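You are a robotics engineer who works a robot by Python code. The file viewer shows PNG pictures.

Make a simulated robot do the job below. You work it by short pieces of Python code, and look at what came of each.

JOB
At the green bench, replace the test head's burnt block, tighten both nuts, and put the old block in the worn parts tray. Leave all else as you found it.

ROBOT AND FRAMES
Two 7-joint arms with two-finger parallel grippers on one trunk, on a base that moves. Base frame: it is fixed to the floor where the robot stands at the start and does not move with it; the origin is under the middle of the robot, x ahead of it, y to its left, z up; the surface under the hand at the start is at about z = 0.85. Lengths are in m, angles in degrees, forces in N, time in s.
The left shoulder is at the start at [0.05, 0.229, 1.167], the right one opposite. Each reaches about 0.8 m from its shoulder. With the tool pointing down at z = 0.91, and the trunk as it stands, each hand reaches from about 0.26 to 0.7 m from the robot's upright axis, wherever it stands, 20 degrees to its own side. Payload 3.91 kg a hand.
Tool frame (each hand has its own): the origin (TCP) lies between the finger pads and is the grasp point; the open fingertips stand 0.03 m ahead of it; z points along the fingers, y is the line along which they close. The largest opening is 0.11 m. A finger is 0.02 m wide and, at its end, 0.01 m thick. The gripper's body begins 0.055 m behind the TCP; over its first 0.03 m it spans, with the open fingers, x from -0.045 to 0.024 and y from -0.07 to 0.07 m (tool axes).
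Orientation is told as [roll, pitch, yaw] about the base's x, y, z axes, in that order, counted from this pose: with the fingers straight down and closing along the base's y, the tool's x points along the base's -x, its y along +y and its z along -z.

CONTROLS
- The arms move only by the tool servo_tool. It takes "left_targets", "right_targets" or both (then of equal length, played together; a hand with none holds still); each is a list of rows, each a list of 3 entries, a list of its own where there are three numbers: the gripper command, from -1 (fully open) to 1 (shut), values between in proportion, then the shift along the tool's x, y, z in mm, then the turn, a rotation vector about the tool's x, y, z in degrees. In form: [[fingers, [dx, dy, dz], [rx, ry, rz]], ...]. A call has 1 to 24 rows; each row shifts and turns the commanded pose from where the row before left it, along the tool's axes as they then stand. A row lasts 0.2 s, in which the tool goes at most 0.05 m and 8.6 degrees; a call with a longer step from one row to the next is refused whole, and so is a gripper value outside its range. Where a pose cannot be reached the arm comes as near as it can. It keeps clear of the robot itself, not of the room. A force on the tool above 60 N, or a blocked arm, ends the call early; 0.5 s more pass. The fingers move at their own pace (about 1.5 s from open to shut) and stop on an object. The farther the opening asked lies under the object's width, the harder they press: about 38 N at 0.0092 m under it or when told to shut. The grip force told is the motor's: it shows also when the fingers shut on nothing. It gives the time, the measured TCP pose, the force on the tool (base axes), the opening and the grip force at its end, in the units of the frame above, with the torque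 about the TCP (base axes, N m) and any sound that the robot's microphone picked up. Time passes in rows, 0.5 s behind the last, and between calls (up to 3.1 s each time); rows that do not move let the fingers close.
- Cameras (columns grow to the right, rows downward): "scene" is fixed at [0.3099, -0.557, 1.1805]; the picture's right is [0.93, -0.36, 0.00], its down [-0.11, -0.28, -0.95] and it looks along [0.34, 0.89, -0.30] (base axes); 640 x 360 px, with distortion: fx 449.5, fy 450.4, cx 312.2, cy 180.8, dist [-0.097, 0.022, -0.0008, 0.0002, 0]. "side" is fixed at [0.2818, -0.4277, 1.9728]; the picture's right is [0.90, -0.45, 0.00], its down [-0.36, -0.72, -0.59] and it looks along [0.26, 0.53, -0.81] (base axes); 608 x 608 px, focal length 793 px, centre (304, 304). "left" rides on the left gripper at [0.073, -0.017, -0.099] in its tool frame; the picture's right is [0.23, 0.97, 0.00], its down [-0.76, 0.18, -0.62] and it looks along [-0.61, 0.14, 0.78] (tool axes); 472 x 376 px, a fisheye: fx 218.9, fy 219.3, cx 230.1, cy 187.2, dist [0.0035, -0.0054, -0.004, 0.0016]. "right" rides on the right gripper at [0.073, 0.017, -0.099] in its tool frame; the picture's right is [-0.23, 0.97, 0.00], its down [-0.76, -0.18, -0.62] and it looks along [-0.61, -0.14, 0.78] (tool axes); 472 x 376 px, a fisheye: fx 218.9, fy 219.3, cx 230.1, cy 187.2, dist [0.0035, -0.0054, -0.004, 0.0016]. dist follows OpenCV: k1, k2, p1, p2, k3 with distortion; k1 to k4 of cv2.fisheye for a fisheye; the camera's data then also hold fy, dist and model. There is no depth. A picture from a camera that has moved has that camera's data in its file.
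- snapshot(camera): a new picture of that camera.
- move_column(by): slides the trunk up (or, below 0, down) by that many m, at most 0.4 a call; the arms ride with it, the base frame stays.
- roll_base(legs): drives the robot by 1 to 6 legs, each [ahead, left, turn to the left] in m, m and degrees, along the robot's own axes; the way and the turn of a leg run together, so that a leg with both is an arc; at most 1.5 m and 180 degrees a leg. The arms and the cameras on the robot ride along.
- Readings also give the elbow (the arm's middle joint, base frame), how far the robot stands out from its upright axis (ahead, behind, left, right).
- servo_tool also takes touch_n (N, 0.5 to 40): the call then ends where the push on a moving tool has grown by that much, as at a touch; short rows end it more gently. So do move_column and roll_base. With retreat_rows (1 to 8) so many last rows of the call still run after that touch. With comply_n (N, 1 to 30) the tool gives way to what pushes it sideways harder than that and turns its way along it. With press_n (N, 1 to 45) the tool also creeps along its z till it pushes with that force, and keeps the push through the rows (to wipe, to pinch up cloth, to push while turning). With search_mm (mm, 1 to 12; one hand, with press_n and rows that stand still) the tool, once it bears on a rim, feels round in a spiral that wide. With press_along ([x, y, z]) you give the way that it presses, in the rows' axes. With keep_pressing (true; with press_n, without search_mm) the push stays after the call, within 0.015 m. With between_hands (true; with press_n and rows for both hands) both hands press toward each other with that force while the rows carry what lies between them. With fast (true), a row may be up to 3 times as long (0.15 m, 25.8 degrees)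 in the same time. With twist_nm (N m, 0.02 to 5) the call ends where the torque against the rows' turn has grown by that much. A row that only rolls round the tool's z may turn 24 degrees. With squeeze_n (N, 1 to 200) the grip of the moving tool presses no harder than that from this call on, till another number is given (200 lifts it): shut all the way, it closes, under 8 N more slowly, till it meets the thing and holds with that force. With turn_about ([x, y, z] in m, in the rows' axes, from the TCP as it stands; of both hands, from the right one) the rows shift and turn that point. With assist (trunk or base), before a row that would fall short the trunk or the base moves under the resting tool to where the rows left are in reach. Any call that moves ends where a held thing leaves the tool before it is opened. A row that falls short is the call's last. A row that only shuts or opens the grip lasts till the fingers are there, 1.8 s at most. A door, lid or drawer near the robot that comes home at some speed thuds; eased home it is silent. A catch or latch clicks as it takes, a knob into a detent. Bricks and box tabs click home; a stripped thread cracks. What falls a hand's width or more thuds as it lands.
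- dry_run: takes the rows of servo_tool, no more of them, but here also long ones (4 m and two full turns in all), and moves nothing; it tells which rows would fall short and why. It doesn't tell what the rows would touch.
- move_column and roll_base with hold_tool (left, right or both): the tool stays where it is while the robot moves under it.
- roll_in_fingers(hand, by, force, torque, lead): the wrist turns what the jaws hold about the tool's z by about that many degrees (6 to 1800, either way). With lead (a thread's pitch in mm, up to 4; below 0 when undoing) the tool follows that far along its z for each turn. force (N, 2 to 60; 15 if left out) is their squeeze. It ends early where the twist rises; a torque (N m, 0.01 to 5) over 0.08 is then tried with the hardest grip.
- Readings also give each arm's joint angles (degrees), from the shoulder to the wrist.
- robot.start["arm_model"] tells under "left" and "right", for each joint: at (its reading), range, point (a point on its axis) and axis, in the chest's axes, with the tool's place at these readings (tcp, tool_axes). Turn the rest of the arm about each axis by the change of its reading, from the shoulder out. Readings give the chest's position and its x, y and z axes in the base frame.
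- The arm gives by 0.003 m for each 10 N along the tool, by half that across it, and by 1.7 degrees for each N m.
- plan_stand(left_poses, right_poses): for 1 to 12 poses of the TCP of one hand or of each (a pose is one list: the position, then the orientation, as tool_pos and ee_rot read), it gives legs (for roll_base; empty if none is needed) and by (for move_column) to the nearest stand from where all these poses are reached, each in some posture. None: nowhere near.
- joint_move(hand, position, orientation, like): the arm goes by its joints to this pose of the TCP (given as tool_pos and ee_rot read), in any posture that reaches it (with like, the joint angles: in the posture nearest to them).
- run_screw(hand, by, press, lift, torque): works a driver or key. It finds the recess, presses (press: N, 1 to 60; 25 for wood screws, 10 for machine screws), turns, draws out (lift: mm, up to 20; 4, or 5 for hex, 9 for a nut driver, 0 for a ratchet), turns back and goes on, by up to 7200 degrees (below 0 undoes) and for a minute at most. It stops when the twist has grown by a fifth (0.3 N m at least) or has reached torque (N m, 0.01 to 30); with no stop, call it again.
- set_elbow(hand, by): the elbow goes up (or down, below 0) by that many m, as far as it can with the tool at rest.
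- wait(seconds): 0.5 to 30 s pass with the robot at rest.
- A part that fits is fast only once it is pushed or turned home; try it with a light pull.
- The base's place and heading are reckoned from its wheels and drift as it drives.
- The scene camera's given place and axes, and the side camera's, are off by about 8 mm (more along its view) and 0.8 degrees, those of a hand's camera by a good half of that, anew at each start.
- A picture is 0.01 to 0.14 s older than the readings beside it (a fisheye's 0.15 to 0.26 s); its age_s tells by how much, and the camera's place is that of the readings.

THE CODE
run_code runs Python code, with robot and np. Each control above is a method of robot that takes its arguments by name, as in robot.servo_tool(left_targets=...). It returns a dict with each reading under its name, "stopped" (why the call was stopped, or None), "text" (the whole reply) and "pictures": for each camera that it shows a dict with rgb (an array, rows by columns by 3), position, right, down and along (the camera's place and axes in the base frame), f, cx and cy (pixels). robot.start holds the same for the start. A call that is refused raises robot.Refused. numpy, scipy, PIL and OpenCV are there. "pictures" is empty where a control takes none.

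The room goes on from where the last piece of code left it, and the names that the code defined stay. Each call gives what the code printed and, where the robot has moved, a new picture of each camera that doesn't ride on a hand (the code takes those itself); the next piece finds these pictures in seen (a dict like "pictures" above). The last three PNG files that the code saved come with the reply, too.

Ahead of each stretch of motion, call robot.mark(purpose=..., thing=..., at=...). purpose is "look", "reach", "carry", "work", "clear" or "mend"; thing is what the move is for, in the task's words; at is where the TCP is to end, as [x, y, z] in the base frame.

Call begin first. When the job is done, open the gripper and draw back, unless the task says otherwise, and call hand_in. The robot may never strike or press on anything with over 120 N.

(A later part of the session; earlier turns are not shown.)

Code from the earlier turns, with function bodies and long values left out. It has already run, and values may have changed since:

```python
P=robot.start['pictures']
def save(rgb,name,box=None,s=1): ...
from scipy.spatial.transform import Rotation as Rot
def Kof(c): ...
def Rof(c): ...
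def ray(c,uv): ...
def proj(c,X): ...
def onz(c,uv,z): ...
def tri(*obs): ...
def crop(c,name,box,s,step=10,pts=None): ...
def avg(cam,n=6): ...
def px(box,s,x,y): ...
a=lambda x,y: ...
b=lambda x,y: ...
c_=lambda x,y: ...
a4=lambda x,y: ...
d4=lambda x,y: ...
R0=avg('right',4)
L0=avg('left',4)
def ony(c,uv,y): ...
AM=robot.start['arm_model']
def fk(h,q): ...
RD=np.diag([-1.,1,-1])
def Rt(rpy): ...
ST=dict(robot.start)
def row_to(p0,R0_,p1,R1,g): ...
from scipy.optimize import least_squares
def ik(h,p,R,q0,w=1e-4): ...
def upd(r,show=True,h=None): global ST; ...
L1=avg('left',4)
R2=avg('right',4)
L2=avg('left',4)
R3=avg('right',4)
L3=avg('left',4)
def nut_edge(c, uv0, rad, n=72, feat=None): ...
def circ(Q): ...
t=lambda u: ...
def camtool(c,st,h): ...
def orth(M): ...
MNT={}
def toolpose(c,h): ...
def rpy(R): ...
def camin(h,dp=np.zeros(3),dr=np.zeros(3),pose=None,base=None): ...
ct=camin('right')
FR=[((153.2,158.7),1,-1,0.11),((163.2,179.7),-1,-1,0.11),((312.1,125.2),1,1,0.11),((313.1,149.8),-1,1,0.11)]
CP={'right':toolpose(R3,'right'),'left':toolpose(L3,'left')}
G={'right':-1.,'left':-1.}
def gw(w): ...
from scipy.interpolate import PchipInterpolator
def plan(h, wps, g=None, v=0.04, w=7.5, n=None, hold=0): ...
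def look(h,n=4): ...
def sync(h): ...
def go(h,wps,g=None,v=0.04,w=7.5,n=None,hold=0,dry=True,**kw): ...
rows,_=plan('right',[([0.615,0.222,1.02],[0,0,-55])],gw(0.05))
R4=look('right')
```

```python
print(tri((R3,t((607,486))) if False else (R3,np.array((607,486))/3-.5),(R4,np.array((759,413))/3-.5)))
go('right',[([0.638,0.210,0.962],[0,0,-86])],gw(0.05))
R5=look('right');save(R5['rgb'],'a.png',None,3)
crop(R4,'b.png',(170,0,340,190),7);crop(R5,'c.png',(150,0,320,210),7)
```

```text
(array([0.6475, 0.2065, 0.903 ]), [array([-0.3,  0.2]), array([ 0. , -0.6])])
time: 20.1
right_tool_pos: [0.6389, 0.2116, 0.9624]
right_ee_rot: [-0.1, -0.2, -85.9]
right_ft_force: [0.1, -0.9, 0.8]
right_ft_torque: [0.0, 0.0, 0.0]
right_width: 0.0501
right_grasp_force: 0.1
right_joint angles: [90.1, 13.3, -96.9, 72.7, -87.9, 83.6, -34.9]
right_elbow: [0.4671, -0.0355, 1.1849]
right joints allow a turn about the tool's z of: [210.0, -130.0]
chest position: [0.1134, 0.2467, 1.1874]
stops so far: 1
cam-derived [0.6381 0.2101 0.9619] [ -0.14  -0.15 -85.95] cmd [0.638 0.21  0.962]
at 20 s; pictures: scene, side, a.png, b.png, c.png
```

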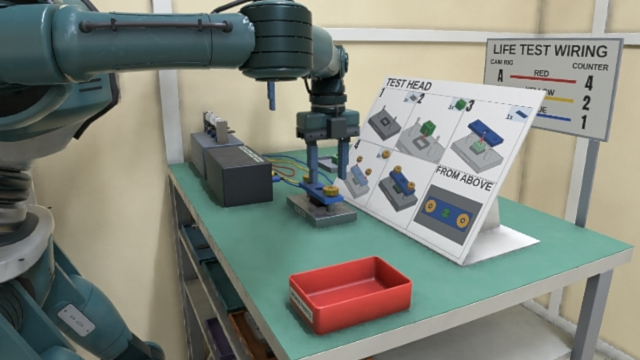

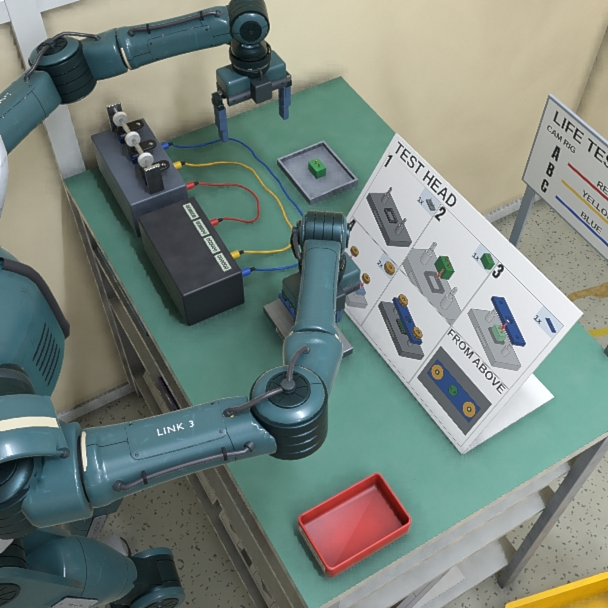

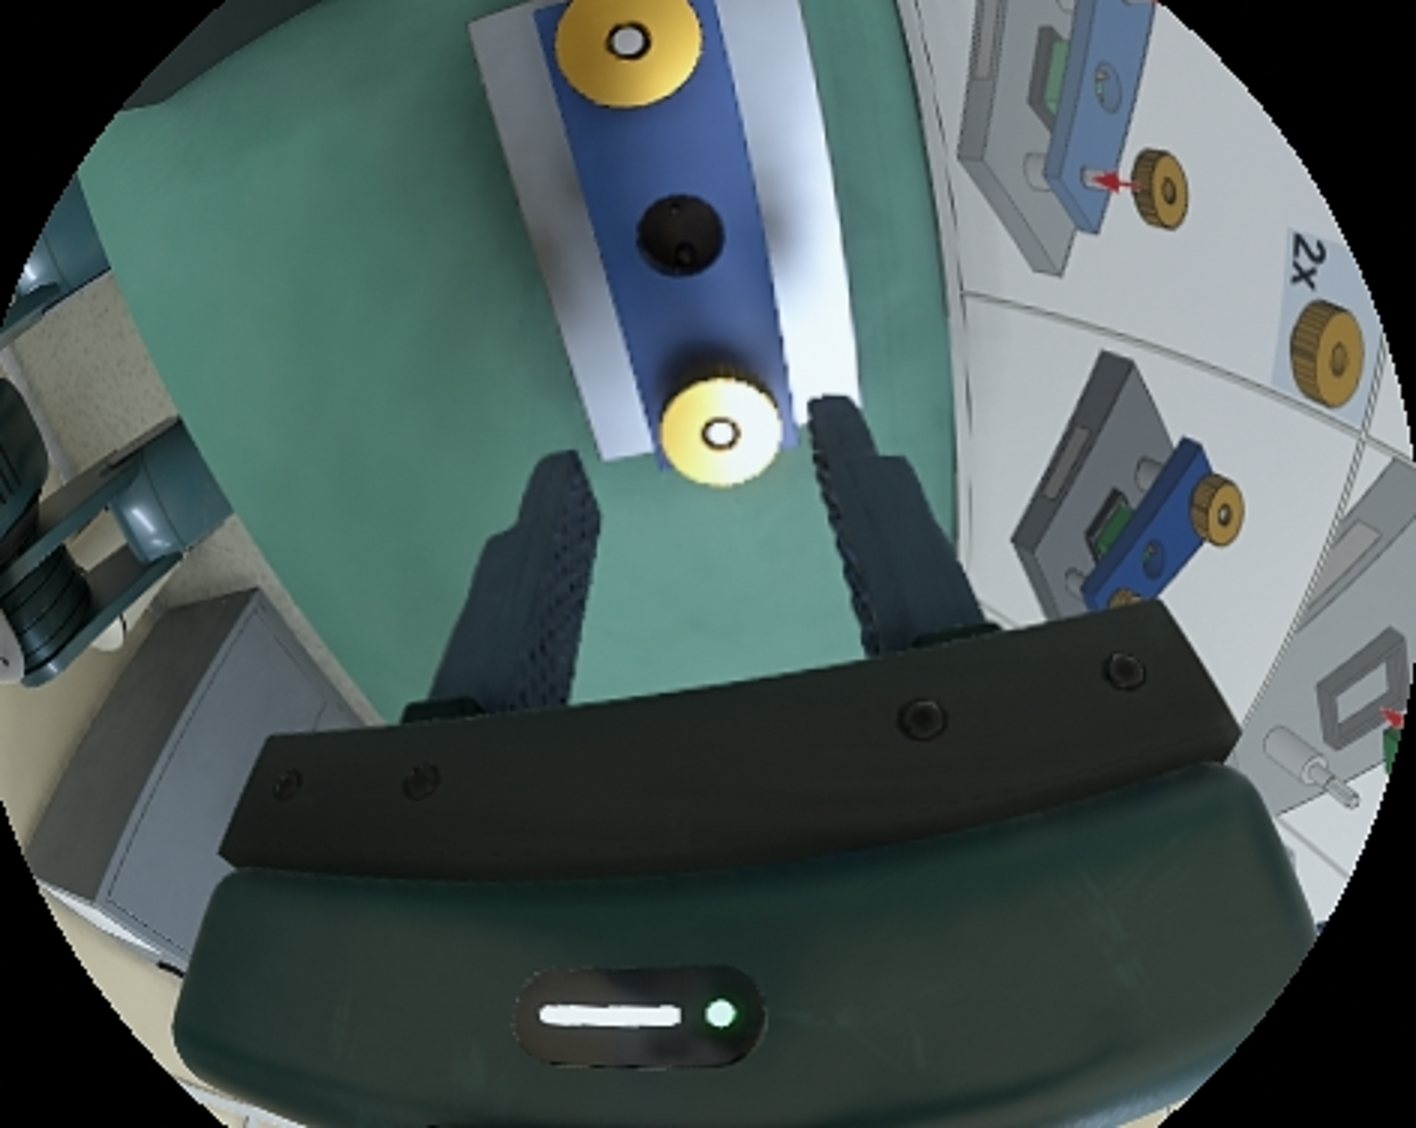

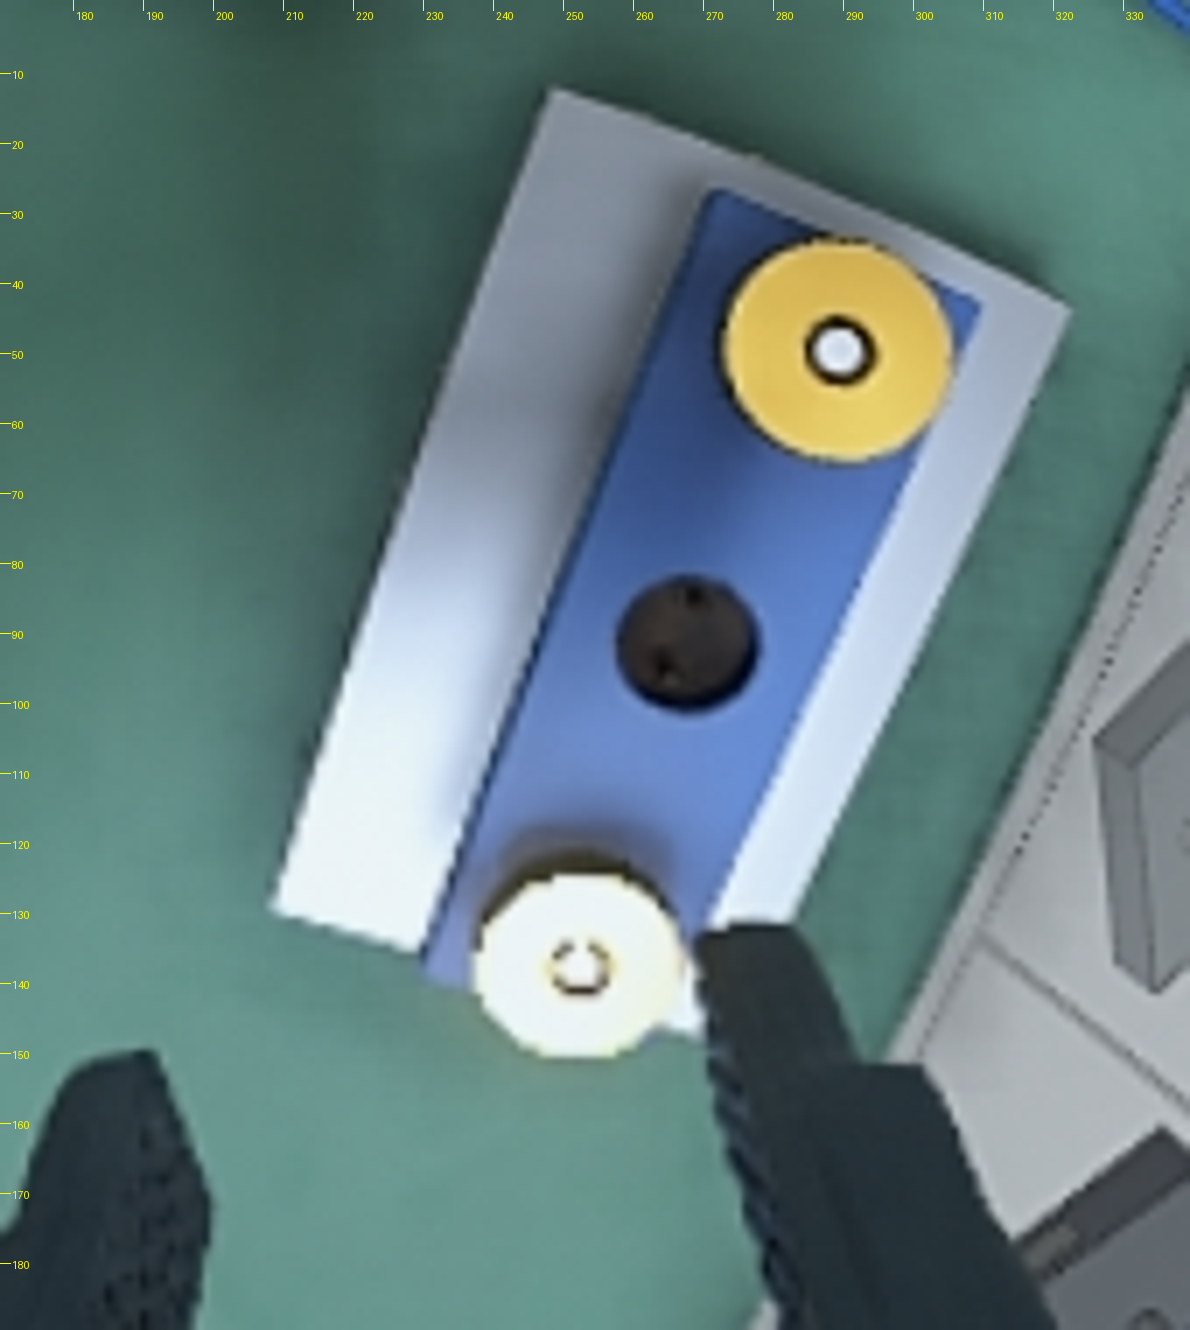

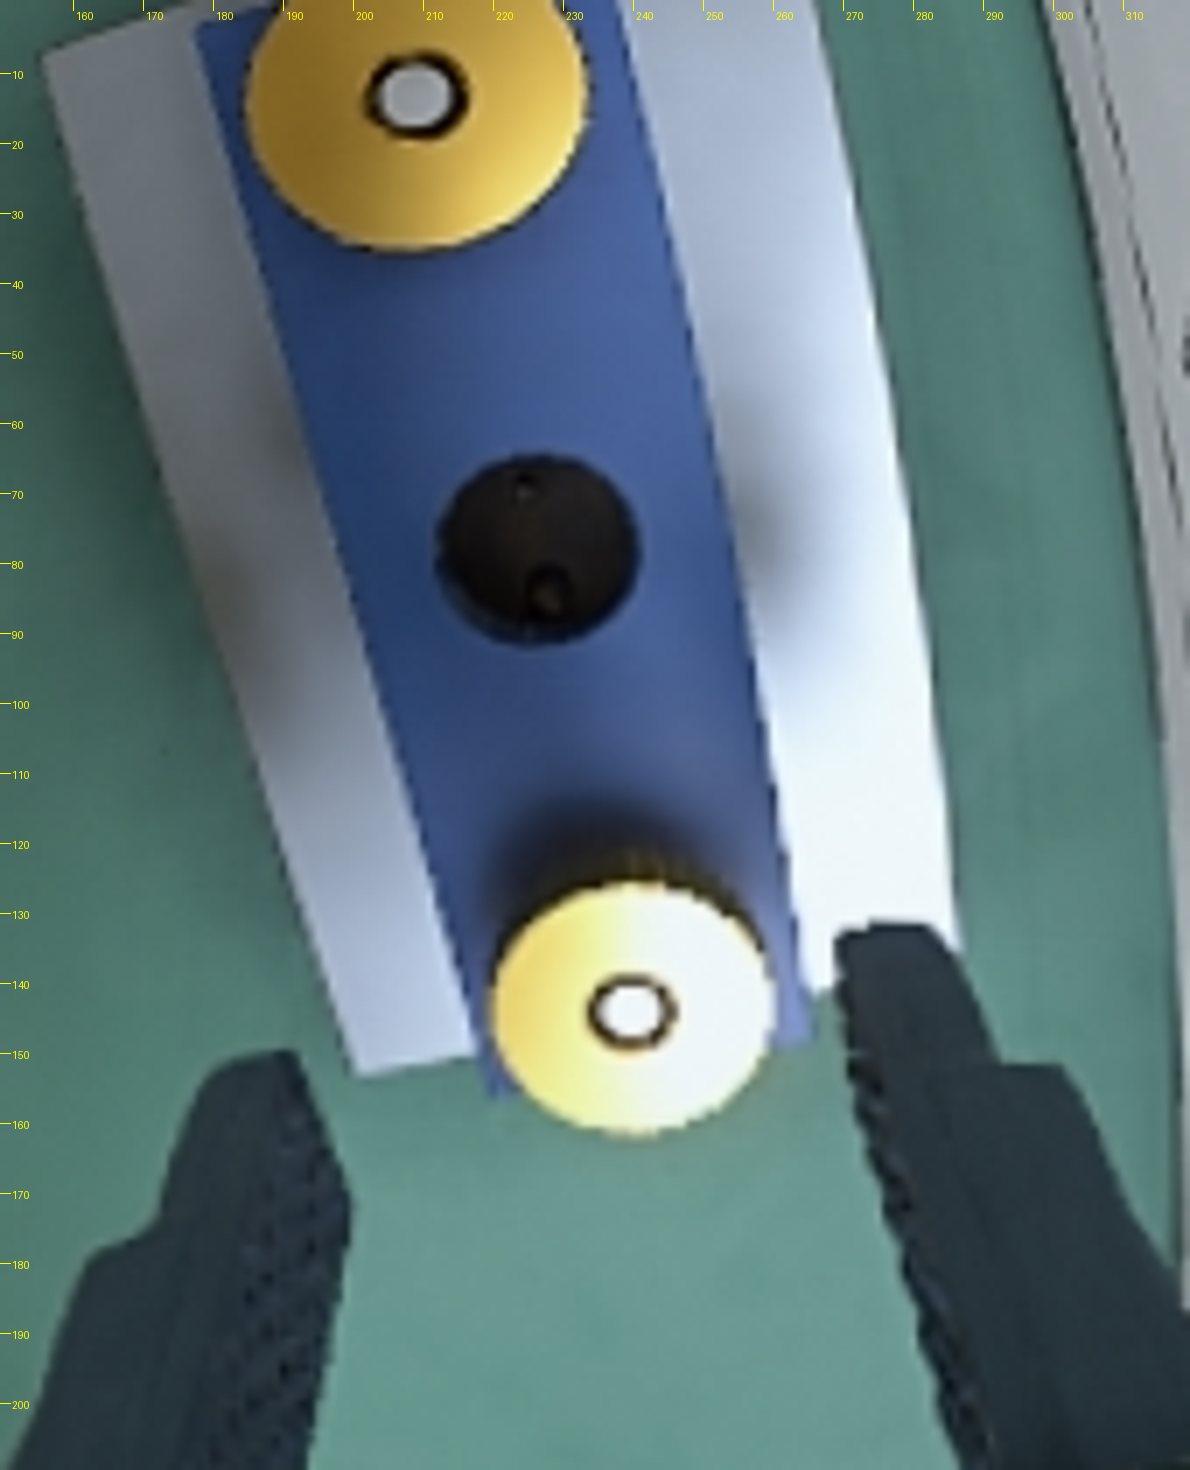

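```python
crop(R3,'a.png',(175,100,295,180),11)
S5=avg('scene');crop(S5,'b.png',(280,140,370,235),12)
```

```text
at 20 s; pictures: a.png, b.png
```

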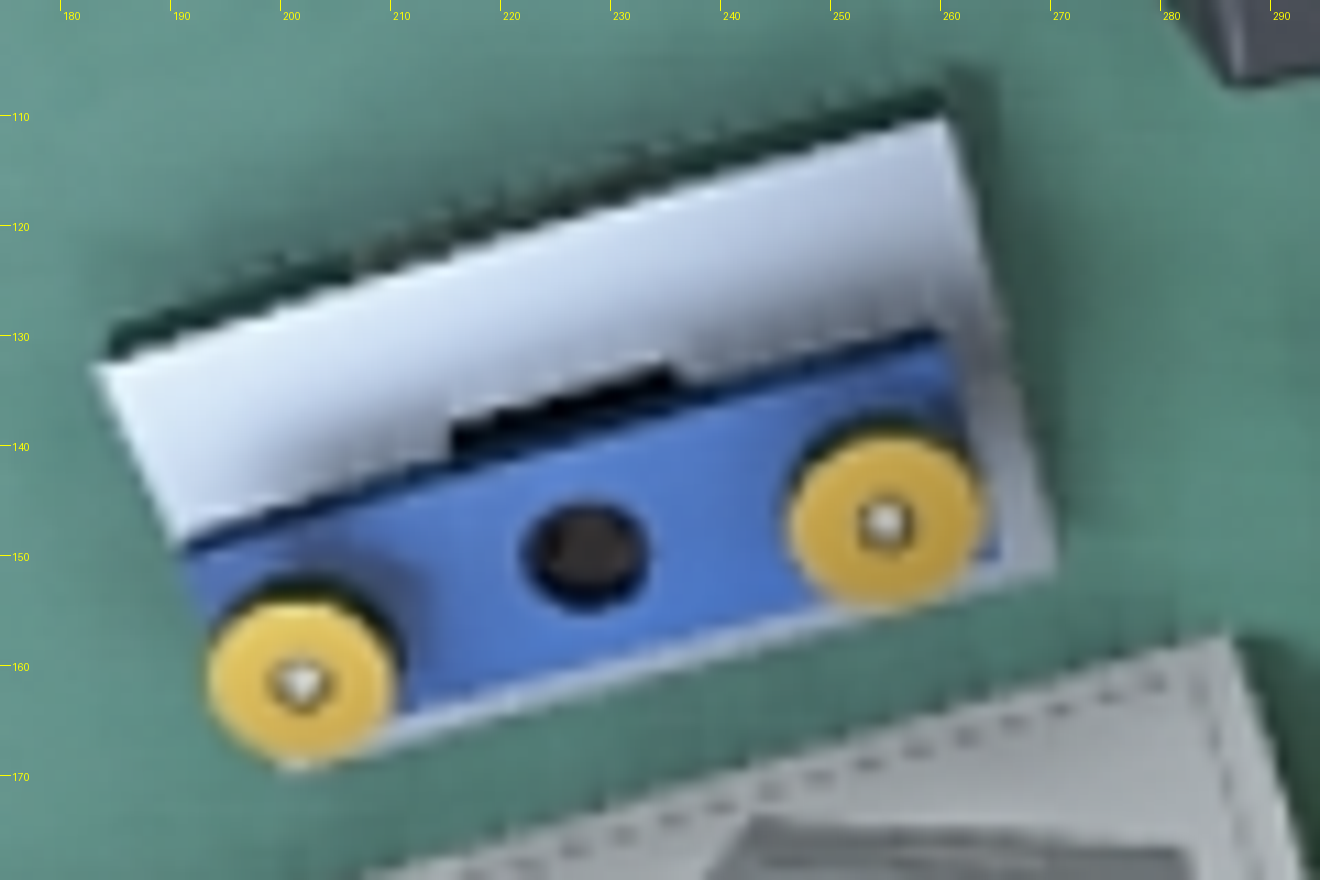

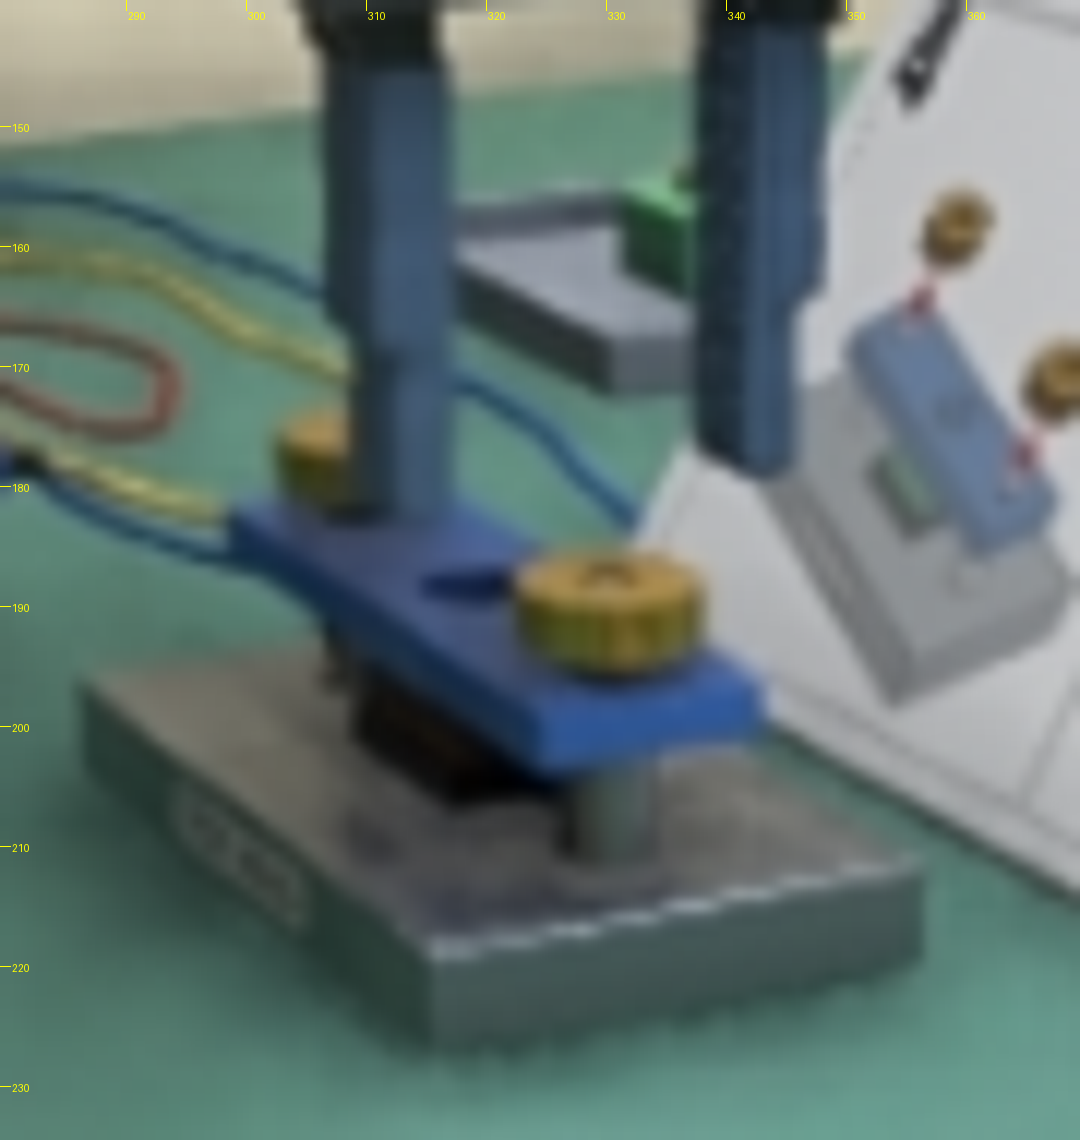

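```python
p3=lambda x,y:px((175,100),11,x,y);p4=lambda x,y:px((170,0),7,x,y);p5=lambda x,y:px((150,0),7,x,y)
FR+=[(p5(294,1048),1,-1,0.0501),(p5(353,1205),-1,-1,0.0501),(p5(833,931),1,1,0.0501)]
OBS=[(R3,'nN',p3(302,681)),(R3,'nF',p3(886,521)),(R3,'hole',p3(586,556)),(R3,'B--',p3(91,368)),(R3,'B-+',p3(945,116)),(R3,'B++',p3(1058,570)),(R3,'b++',p3(1001,556)),(R3,'card',p3(1228,632)),
(R4,'nN',p4(580,967)),(R4,'nF',p4(840,350)),(R4,'hole',p4(688,644)),(R4,'B--',p4(269,908)),(R4,'B-+',p4(551,86)),(R4,'B++',p4(1073,309)),(R4,'b++',p4(982,303)),(R4,'b--',p4(421,980)),(R4,'card',np.array((1045,104))/3-.5),
(R5,'nN',p5(632,1012)),(R5,'nF',p5(416,96)),(R5,'hole',p5(537,551)),(R5,'B--',p5(357,1077)),(R5,'B-+',p5(41,56)),(R5,'b--',p5(490,1100)),(R5,'b+-',p5(812,1040))]
names='cx cy yaw zN zb zB s bw bl Bw Bl kx ky kz fa fo'.split()
x0=np.array([0.636,0.258,4,0.912,0.897,0.866,0.048,0.02,0.064,0.045,0.075,0.70,0.36,0.85,0.0095,0.0003])
def headpt(m,u,v,z):
    a=np.radians(m['yaw']);return np.array([m['cx']+u*np.cos(a)-v*np.sin(a),m['cy']+u*np.sin(a)+v*np.cos(a),z])
def mp(m,k):
    sg={'+':1,'-':-1}
    if k=='nN':return headpt(m,0,-m['s'],m['zN'])
    if k=='nF':return headpt(m,0,m['s'],m['zN'])
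    if k=='hole':return headpt(m,0,0,m['zb'])
    if k=='card':return np.array([m['kx'],m['ky'],m['kz']])
    if k[0]=='B':return headpt(m,sg[k[1]]*m['Bw'],sg[k[2]]*m['Bl'],m['zB'])
    if k[0]=='b':return headpt(m,sg[k[1]]*m['bw'],sg[k[2]]*m['bl'],m['zb'])
def fitR(wf=1.0):
    def res(x):
        m=dict(zip(names,x[6:]));o=[]
        for c,k,uv in OBS: o+=list((proj(camin('right',x[:3],x[3:6],c['pose']),mp(m,k))-uv)/0.3)
        ct=camin('right',x[:3],x[3:6])
        for uv,sx,sy,w in FR: o+=list(wf*(proj(ct,[sx*m['fa'],sy*(w/2+m['fo']),0.03])-uv)/0.5)
        return np.r_[o,x[:3]/0.003,x[3:6]/0.006,(m['fo']-0.0002)/0.0005,(m['fa']-0.0095)/0.001]
    s=least_squares(res,np.r_[np.zeros(6),x0],x_scale='jac');sd=np.sqrt(np.diag(np.linalg.inv(s.jac.T@s.jac)))
    print('dp',s.x[:3],'dr',np.degrees(s.x[3:6]),'rms',np.sqrt(np.mean(s.fun**2)));print({k:(round(v,4),round(e,4)) for k,v,e in zip(names,s.x[6:].tolist(),sd[6:].tolist())})
    return s
s=fitR(0.01);s=fitR();print(s.fun.round(1))
CAL={'right':(s.x[:3],s.x[3:6])};M=dict(zip(names,s.x[6:]))
def cc(c,h='right'):
    d=camin(h,*CAL[h],c['pose']);d['rgb']=c['rgb'];return d
print(mp(M,'nN'),mp(M,'nF'))
```

```text
dp [ 0.0028 -0.0041  0.0002] dr [-0.0623 -0.4114 -0.8943] rms 0.9808777227919159
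{'cx': (0.6387, 0.0006), 'cy': (0.2572, 0.0006), 'yaw': (4.1964, 0.2611), 'zN': (0.9128, 0.0031), 'zb': (0.898, 0.0031), 'zB': (0.8653, 0.0032), 's': (0.0485, 0.0003), 'bw': (0.0198, 0.0002), 'bl': (0.0647, 0.0004), 'Bw': (0.0446, 0.0002), 'Bl': (0.075, 0.0004), 'kx': (0.7075, 0.0022), 'ky': (0.3692, 0.0016), 'kz': (0.8484, 0.0049), 'fa': (0.0095, 0.001), 'fo': (0.0002, 0.0005)}
dp [ 0.0006 -0.0009 -0.0008] dr [ 0.2412 -0.5688  0.1562] rms 1.1821753581745427
{'cx': (0.6408, 0.0002), 'cy': (0.2551, 0.0004), 'yaw': (3.1776, 0.1515), 'zN': (0.9149, 0.0007), 'zb': (0.9003, 0.0007), 'zB': (0.8679, 0.0008), 's': (0.0483, 0.0002), 'bw': (0.0196, 0.0002), 'bl': (0.0644, 0.0003), 'Bw': (0.0444, 0.0002), 'Bl': (0.0746, 0.0003), 'kx': (0.7112, 0.002), 'ky': (0.3652, 0.0012), 'kz': (0.8504, 0.0038), 'fa': (0.0097, 0.0002), 'fo': (0.0013, 0.0003)}
[-0.8 -1.2 -0.6  1.9  0.2  0.1  2.1 -1.7  1.5  2.3 -0.6  1.7 -1.   2.
  0.1  0.1 -2.2 -0.5 -0.9  0.7 -1.1  0.4 -0.6 -1.5  0.6 -1.3 -0.6 -0.4
 -0.4  0.3 -2.3 -2.2 -0.1  0.   1.2  0.  -1.8 -0.   0.3  0.1  1.4 -1.
 -2.  -0.7  4.  -0.2  1.5  1.1  0.2 -0.5  0.7 -0.8  0.2  0.8  0.   1.2
  0.1 -0.5  0.4 -0.1  0.2  0.8  0.2 -0.3 -0.3  0.7 -1.7  0.5  2.3  0.2]
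[0.6434 0.2069 0.9149] [0.6381 0.3033 0.9149]
at 20 s; pictures: none, as the robot has not moved
```

```python
print(onz(cc(R5),p5(632,1012),0.915),onz(cc(R5),p5(416,96),0.915))
go('right',[([0.642,0.2075,0.950],None),([0.643,0.207,0.9345],None)],gw(0.042),v=0.008)
R6=look('right');crop(R6,'a.png',(160,90,320,220),7)
S6=avg('scene');crop(S6,'b.png',(280,140,370,235),12)
```

```text
[0.6432 0.207  0.915 ] [0.6384 0.3032 0.915 ]
time: 21.3
right_tool_pos: [0.6433, 0.2074, 0.9338]
right_ee_rot: [-0.1, -0.2, -85.9]
right_ft_force: [0.9, -0.2, -0.4]
right_ft_torque: [0.02, 0.0, 0.0]
right_width: 0.0421
right_grasp_force: 0.1
right_joint angles: [87.5, 12.9, -98.1, 70.8, -89.5, 81.2, -36.1]
right_elbow: [0.469, -0.0312, 1.171]
right joints allow a turn about the tool's z of: [210.0, -130.0]
chest position: [0.1134, 0.2466, 1.1874]
stops so far: 1
cam-derived [0.6418 0.2082 0.9336] [ -0.16  -0.22 -85.97] cmd [0.643  0.207  0.9345]
at 21 s; pictures: scene, side, a.png, b.png
```

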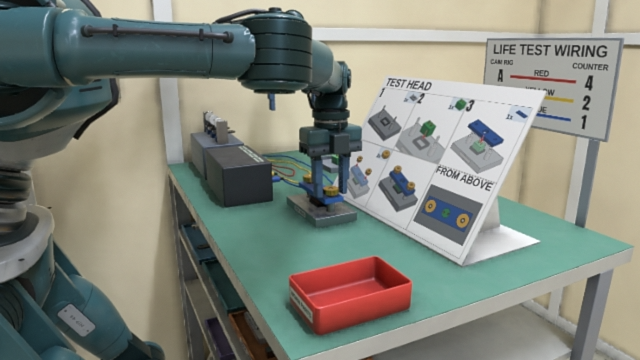

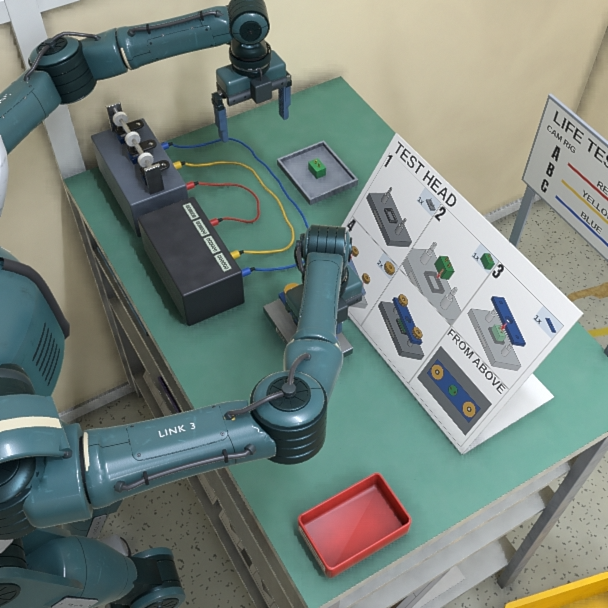

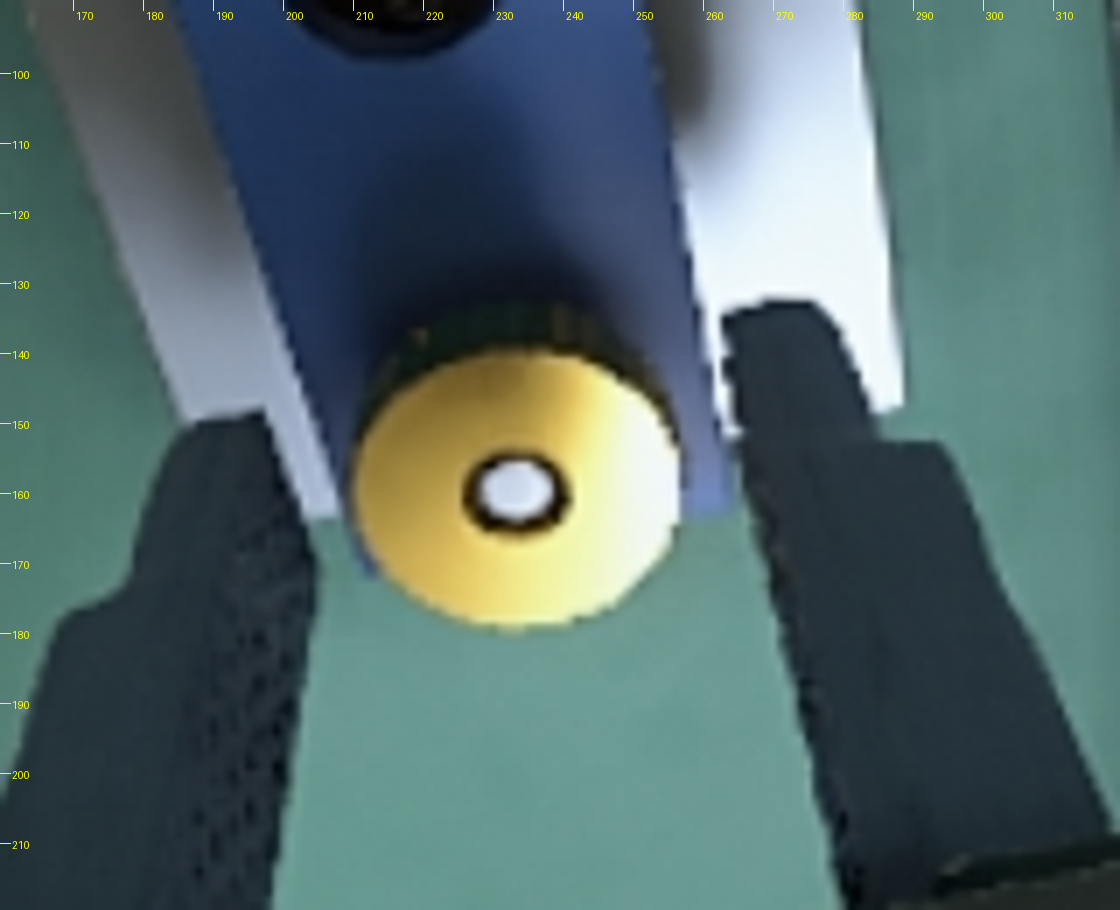

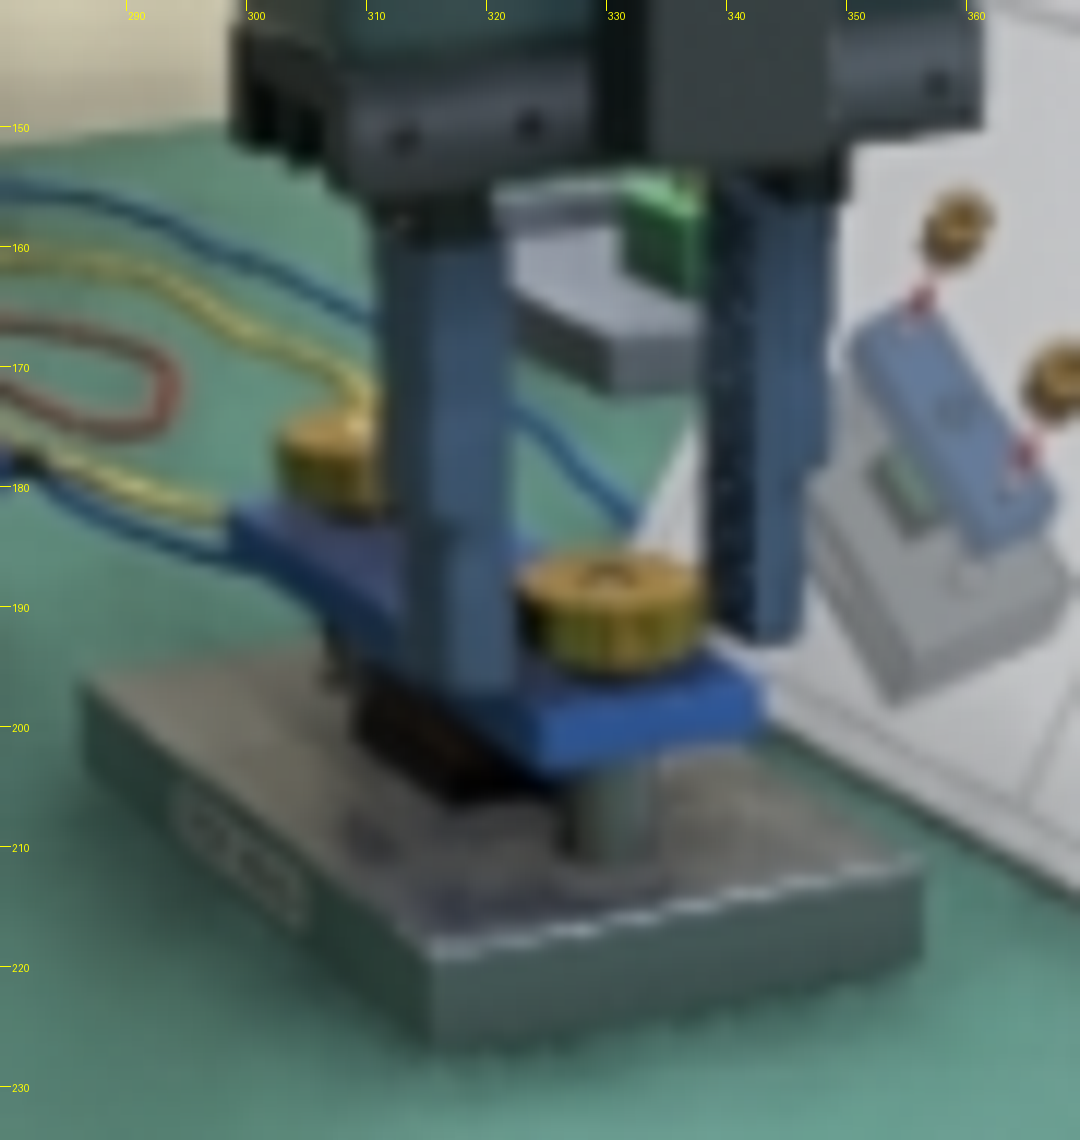

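```python
p6=lambda x,y:px((160,90),7,x,y)
R4['pose']=(np.array([0.615,0.222,1.02]),Rt([-0.1,-0.1,-55.2]));R5['pose']=(np.array([0.638,0.21,0.962]),Rt([-0.1,-0.15,-86]));R6['pose']=(np.array([0.643,0.207,0.9345]),Rt([-0.1,-0.15,-86]))
OBS+=[(R6,'nN',p6(517,493)),(R6,'b--',p6(367,580)),(R6,'b+-',p6(731,512)),(R6,'B+-',p6(906,406))]
FR+=[(p6(265,409),1,-1,0.0421),(p6(720,316),1,1,0.0421),(p6(320,572),-1,-1,0.0421)]
s=fitR(0.01);s=fitR();print(s.fun.round(1))
CAL={'right':(s.x[:3],s.x[3:6])};M=dict(zip(names,s.x[6:]));print(mp(M,'nN'),mp(M,'nF'))
CT={'right':camin('right',*CAL['right'])}
from scipy.ndimage import map_coordinates,gaussian_filter1d
def nutfit(c,cam,guess,rad=0.015,feat=lambda im:im[...,0],sign=-1,band=0.004):
    f=feat(np.asarray(c['rgb'],np.float32));g=np.array(guess,float)
    for it in range(3):
        Q=[]
        for th in np.linspace(0,2*np.pi,90,endpoint=False):
            rs=np.arange(rad-band,rad+band,0.00005);X=g+np.c_[rs*np.cos(th),rs*np.sin(th),0*rs];uv=proj(cam,X)
            v=map_coordinates(f,[uv[:,1],uv[:,0]],order=1);d=gaussian_filter1d(v,8,order=1)*sign;Q.append(X[np.argmax(d)])
        x,e=circ(np.array(Q));g[:2]=x[:2]
    return g,x[2],e
print(nutfit(R6,CT['right'],[0,0,0.0195]))
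print(nutfit(R6,cc(R6),mp(M,'nN')),nutfit(R5,cc(R5),mp(M,'nN')),nutfit(R4,cc(R4),mp(M,'nF')),nutfit(R3,cc(R3),mp(M,'nF')),sep='\n')
```

```text
dp [ 0.0026 -0.0026 -0.    ] dr [ 0.1271 -0.3092 -0.8929] rms 1.049261011091903
{'cx': (0.6396, 0.0006), 'cy': (0.2569, 0.0005), 'yaw': (4.2637, 0.2433), 'zN': (0.9108, 0.0031), 'zb': (0.8959, 0.0031), 'zB': (0.8627, 0.0031), 's': (0.0491, 0.0003), 'bw': (0.0201, 0.0001), 'bl': (0.0654, 0.0003), 'Bw': (0.0454, 0.0002), 'Bl': (0.0758, 0.0003), 'kx': (0.709, 0.0022), 'ky': (0.3702, 0.0014), 'kz': (0.8452, 0.0048), 'fa': (0.0095, 0.001), 'fo': (0.0002, 0.0005)}
dp [ 0.0002 -0.001  -0.0011] dr [ 0.2399 -0.2988  0.0109] rms 1.2382497102203907
{'cx': (0.6407, 0.0002), 'cy': (0.2551, 0.0003), 'yaw': (3.3658, 0.14), 'zN': (0.9132, 0.0006), 'zb': (0.8984, 0.0006), 'zB': (0.8652, 0.0007), 's': (0.0487, 0.0002), 'bw': (0.0199, 0.0001), 'bl': (0.0649, 0.0003), 'Bw': (0.0451, 0.0002), 'Bl': (0.0753, 0.0003), 'kx': (0.7125, 0.002), 'ky': (0.3669, 0.0011), 'kz': (0.846, 0.0038), 'fa': (0.0097, 0.0001), 'fo': (0.0013, 0.0002)}
[-1.5 -0.6 -0.6  2.2 -0.2  0.5  1.1 -2.   1.5  1.3 -0.2  2.4 -0.8  2.6
  1.1  0.6 -1.4 -1.6 -0.7 -0.3 -0.6 -0.6 -0.7 -2.2  0.  -1.5 -0.8 -0.5
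 -0.4 -0.  -1.9 -3.2 -0.7  0.4  1.4 -1.3 -1.7  0.3  0.3 -0.5  1.4 -1.4
 -1.5  1.   4.1 -1.2  2.  -0.2  0.2  1.2  0.7  0.4  0.4  1.8 -1.5  2.1
  0.1 -0.6  0.5 -0.7 -0.1  1.5 -0.3  2.   0.  -0.4  0.2  0.1 -0.1  1.3
 -0.7 -0.4  0.3 -0.8  0.  -1.1  0.1 -0.3 -0.4  0.7 -0.9  0.   2.2  0.2]
[0.6435 0.2065 0.9132] [0.6378 0.3036 0.9132]
(array([0.0005, 0.0008, 0.0195]), np.float64(0.0149390733041981), np.float64(0.00010745021621021145))
(array([0.6435, 0.2064, 0.9132]), np.float64(0.015192574181925263), np.float64(9.973966493996914e-05))
(array([0.6433, 0.2059, 0.9132]), np.float64(0.01536993074332154), np.float64(0.00012208422564371352))
(array([0.6381, 0.3035, 0.9132]), np.float64(0.015115064489907092), np.float64(0.00013798246107972652))
(array([0.6374, 0.304 , 0.9132]), np.float64(0.015055954830551806), np.float64(0.00030164126064888275))
at 21 s; pictures: none, as the robot has not moved
```

```python
robot.mark(purpose='work',thing='near nut: undo',at=[0.6435,0.2066,0.942])
def rows_do(h,rows,show=True,**kw):
    r=robot.servo_tool(**{h+'_targets':rows},**kw);upd(r,show,h)
    p,R=CP[h]
    for g,d,w in rows: p=p+R@np.array(d)/1000;R=R@Rot.from_rotvec(w,degrees=True).as_matrix()
    CP[h]=(p,R);G[h]=rows[-1][0]
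    if r['stopped'] or 'press_n' in kw or 'comply_n' in kw: sync2(h)
    return r
def sync2(h):
    p,R=sync(h);CP[h]=((p+np.array(ST[h+'_tool_pos']))/2,R);print('synced',CP[h][0],rpy(R).round(2))
Z=[0,0,0]
rows_do('right',[[1,[-0.2,0.6,0.5],Z],[1,Z,Z],[1,Z,Z],[1,Z,Z]],squeeze_n=30)
```

```text
time: 22.9
right_tool_pos: [0.6425, 0.2069, 0.9345]
right_ee_rot: [-0.1, -0.2, -85.9]
right_ft_force: [0.1, -0.5, -0.7]
right_mean force: [-0.23, -0.3, 0.36]
right_ft_torque: [0.04, -0.04, 0.01]
right_width: 0.0276
right_grasp_force: 27.2
right_joint angles: [87.5, 12.9, -98.1, 70.6, -89.5, 81.2, -36.3]
right_elbow: [0.469, -0.0312, 1.171]
right joints allow a turn about the tool's z of: [210.0, -130.0]
chest position: [0.1133, 0.2467, 1.1874]
stops so far: 1
at 23 s; pictures: scene, side
```

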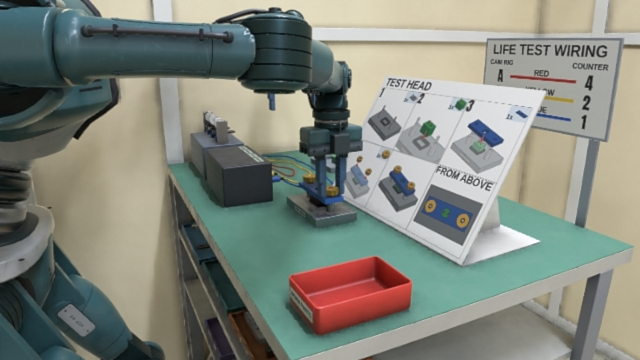

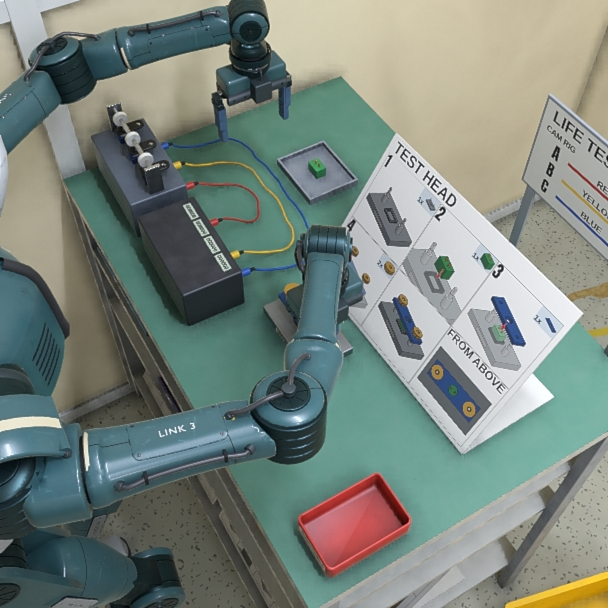

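```python
def lookc(h,n=4):
    c=avg(h,n);c['mpose']=toolpose(c,h);c['pose']=(CP[h][0].copy(),CP[h][1].copy());c['w']=ST[h+'_width'];return c
R7=lookc('right');print(nutfit(R7,CT['right'],[0,0,0.0205],band=0.002),CP['right'][0]);GN=CP['right'][0].copy()
rows_do('right',[[1,Z,[0,0,-4]],[1,Z,[0,0,-4]]])
R8=lookc('right');crop(R8,'a.png',(160,90,320,220),6)
```

```text
(array([-0.0014, -0.0004,  0.0205]), np.float64(0.015462303792868367), np.float64(0.00012510048433096374)) [0.6436 0.2068 0.934 ]
time: 23.6
right_tool_pos: [0.6426, 0.2069, 0.9345]
right_ee_rot: [-0.1, -0.2, -78.3]
right_ft_force: [0.6, 0.1, 0.7]
right_ft_torque: [-0.04, -0.01, -0.07]
right_width: 0.0276
right_grasp_force: 28.0
right_joint angles: [87.4, 12.9, -98.1, 70.5, -89.6, 81.2, -43.9]
right_elbow: [0.4692, -0.0302, 1.1691]
right joints allow a turn about the tool's z of: [220.0, -120.0]
chest position: [0.1131, 0.2467, 1.1874]
stops so far: 1
at 24 s; pictures: scene, side, a.png
```

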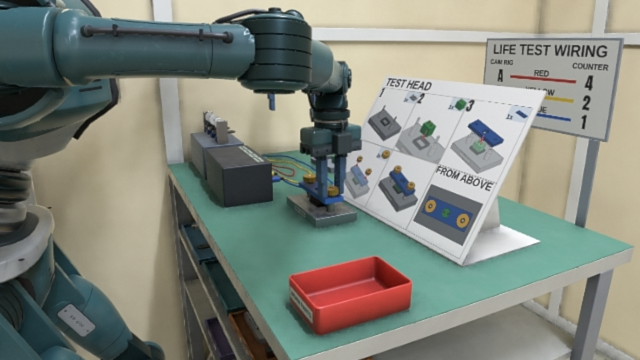

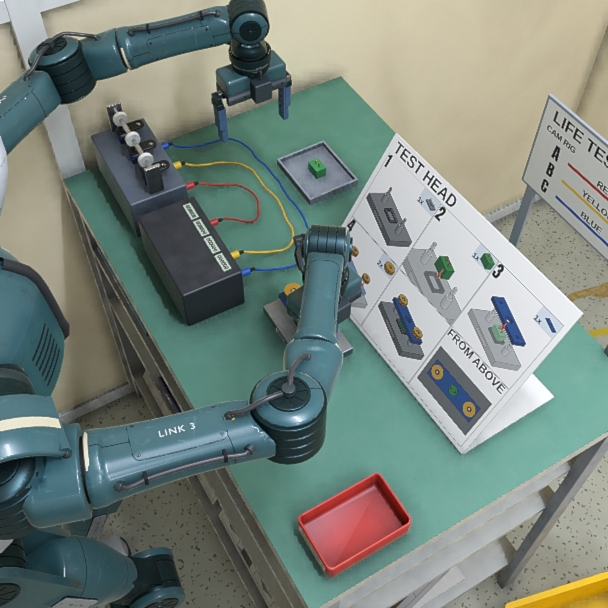

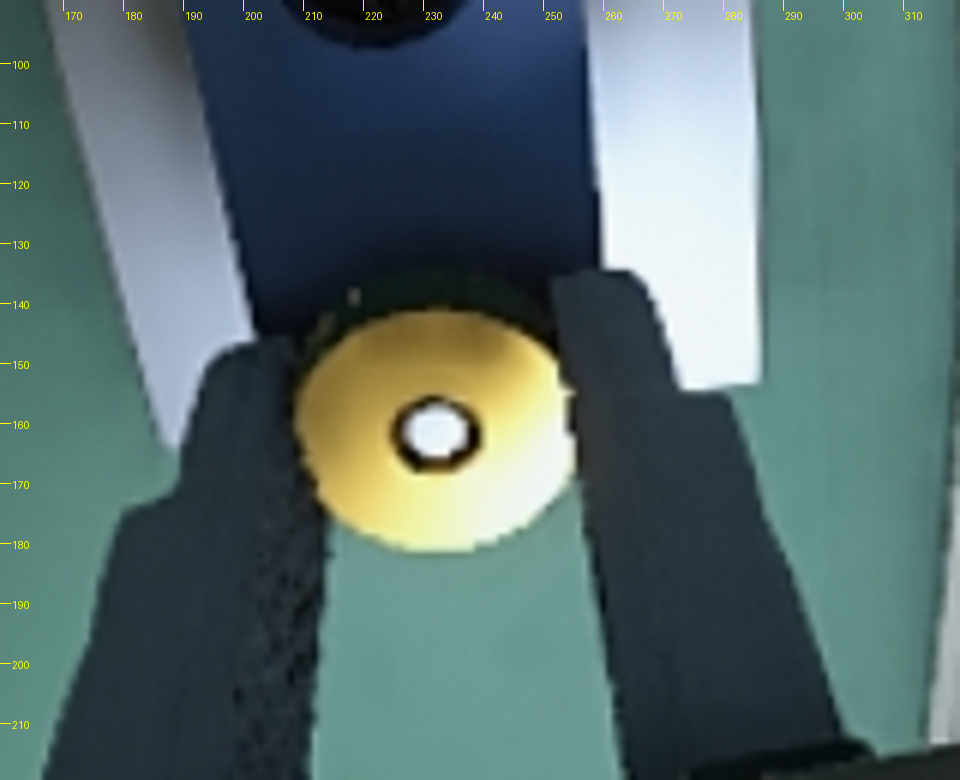

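```python
r=upd(robot.roll_in_fingers(hand='right',by=-360,force=15,torque=0.5,lead=-1.5),h='right');sync2('right')
R9=lookc('right');crop(R9,'a.png',(160,90,320,220),6)
S9=avg('scene');crop(S9,'b.png',(280,140,370,235),12)
print(nutfit(R9,CT['right'],[0,0,0.0195],band=0.003))
```

```text
time: 40.3
right_tool_pos: [0.6441, 0.2076, 0.9365]
right_ee_rot: [-0.5, 0.0, -77.9]
right_ft_force: [0.1, 0.7, 0.7]
right_mean force: [-0.3, 0.18, -2.13]
right_ft_torque: [0.03, 0.03, 0.04]
right_width: 0.0427
right_grasp_force: 0.1
right_joint angles: [85.2, 13.0, -93.9, 70.2, -92.4, 84.1, -44.6]
right_elbow: [0.4698, -0.0327, 1.1611]
chest position: [0.1135, 0.2467, 1.1875]
stops so far: 1
fingers rolled: -360.0
strokes: 4
synced [0.644  0.2076 0.9369] [ -0.39   0.02 -77.93]
(array([-0.0003, -0.0002,  0.0195]), np.float64(0.01509506890422974), np.float64(9.973470986866014e-05))
at 40 s; pictures: scene, side, a.png, b.png
```

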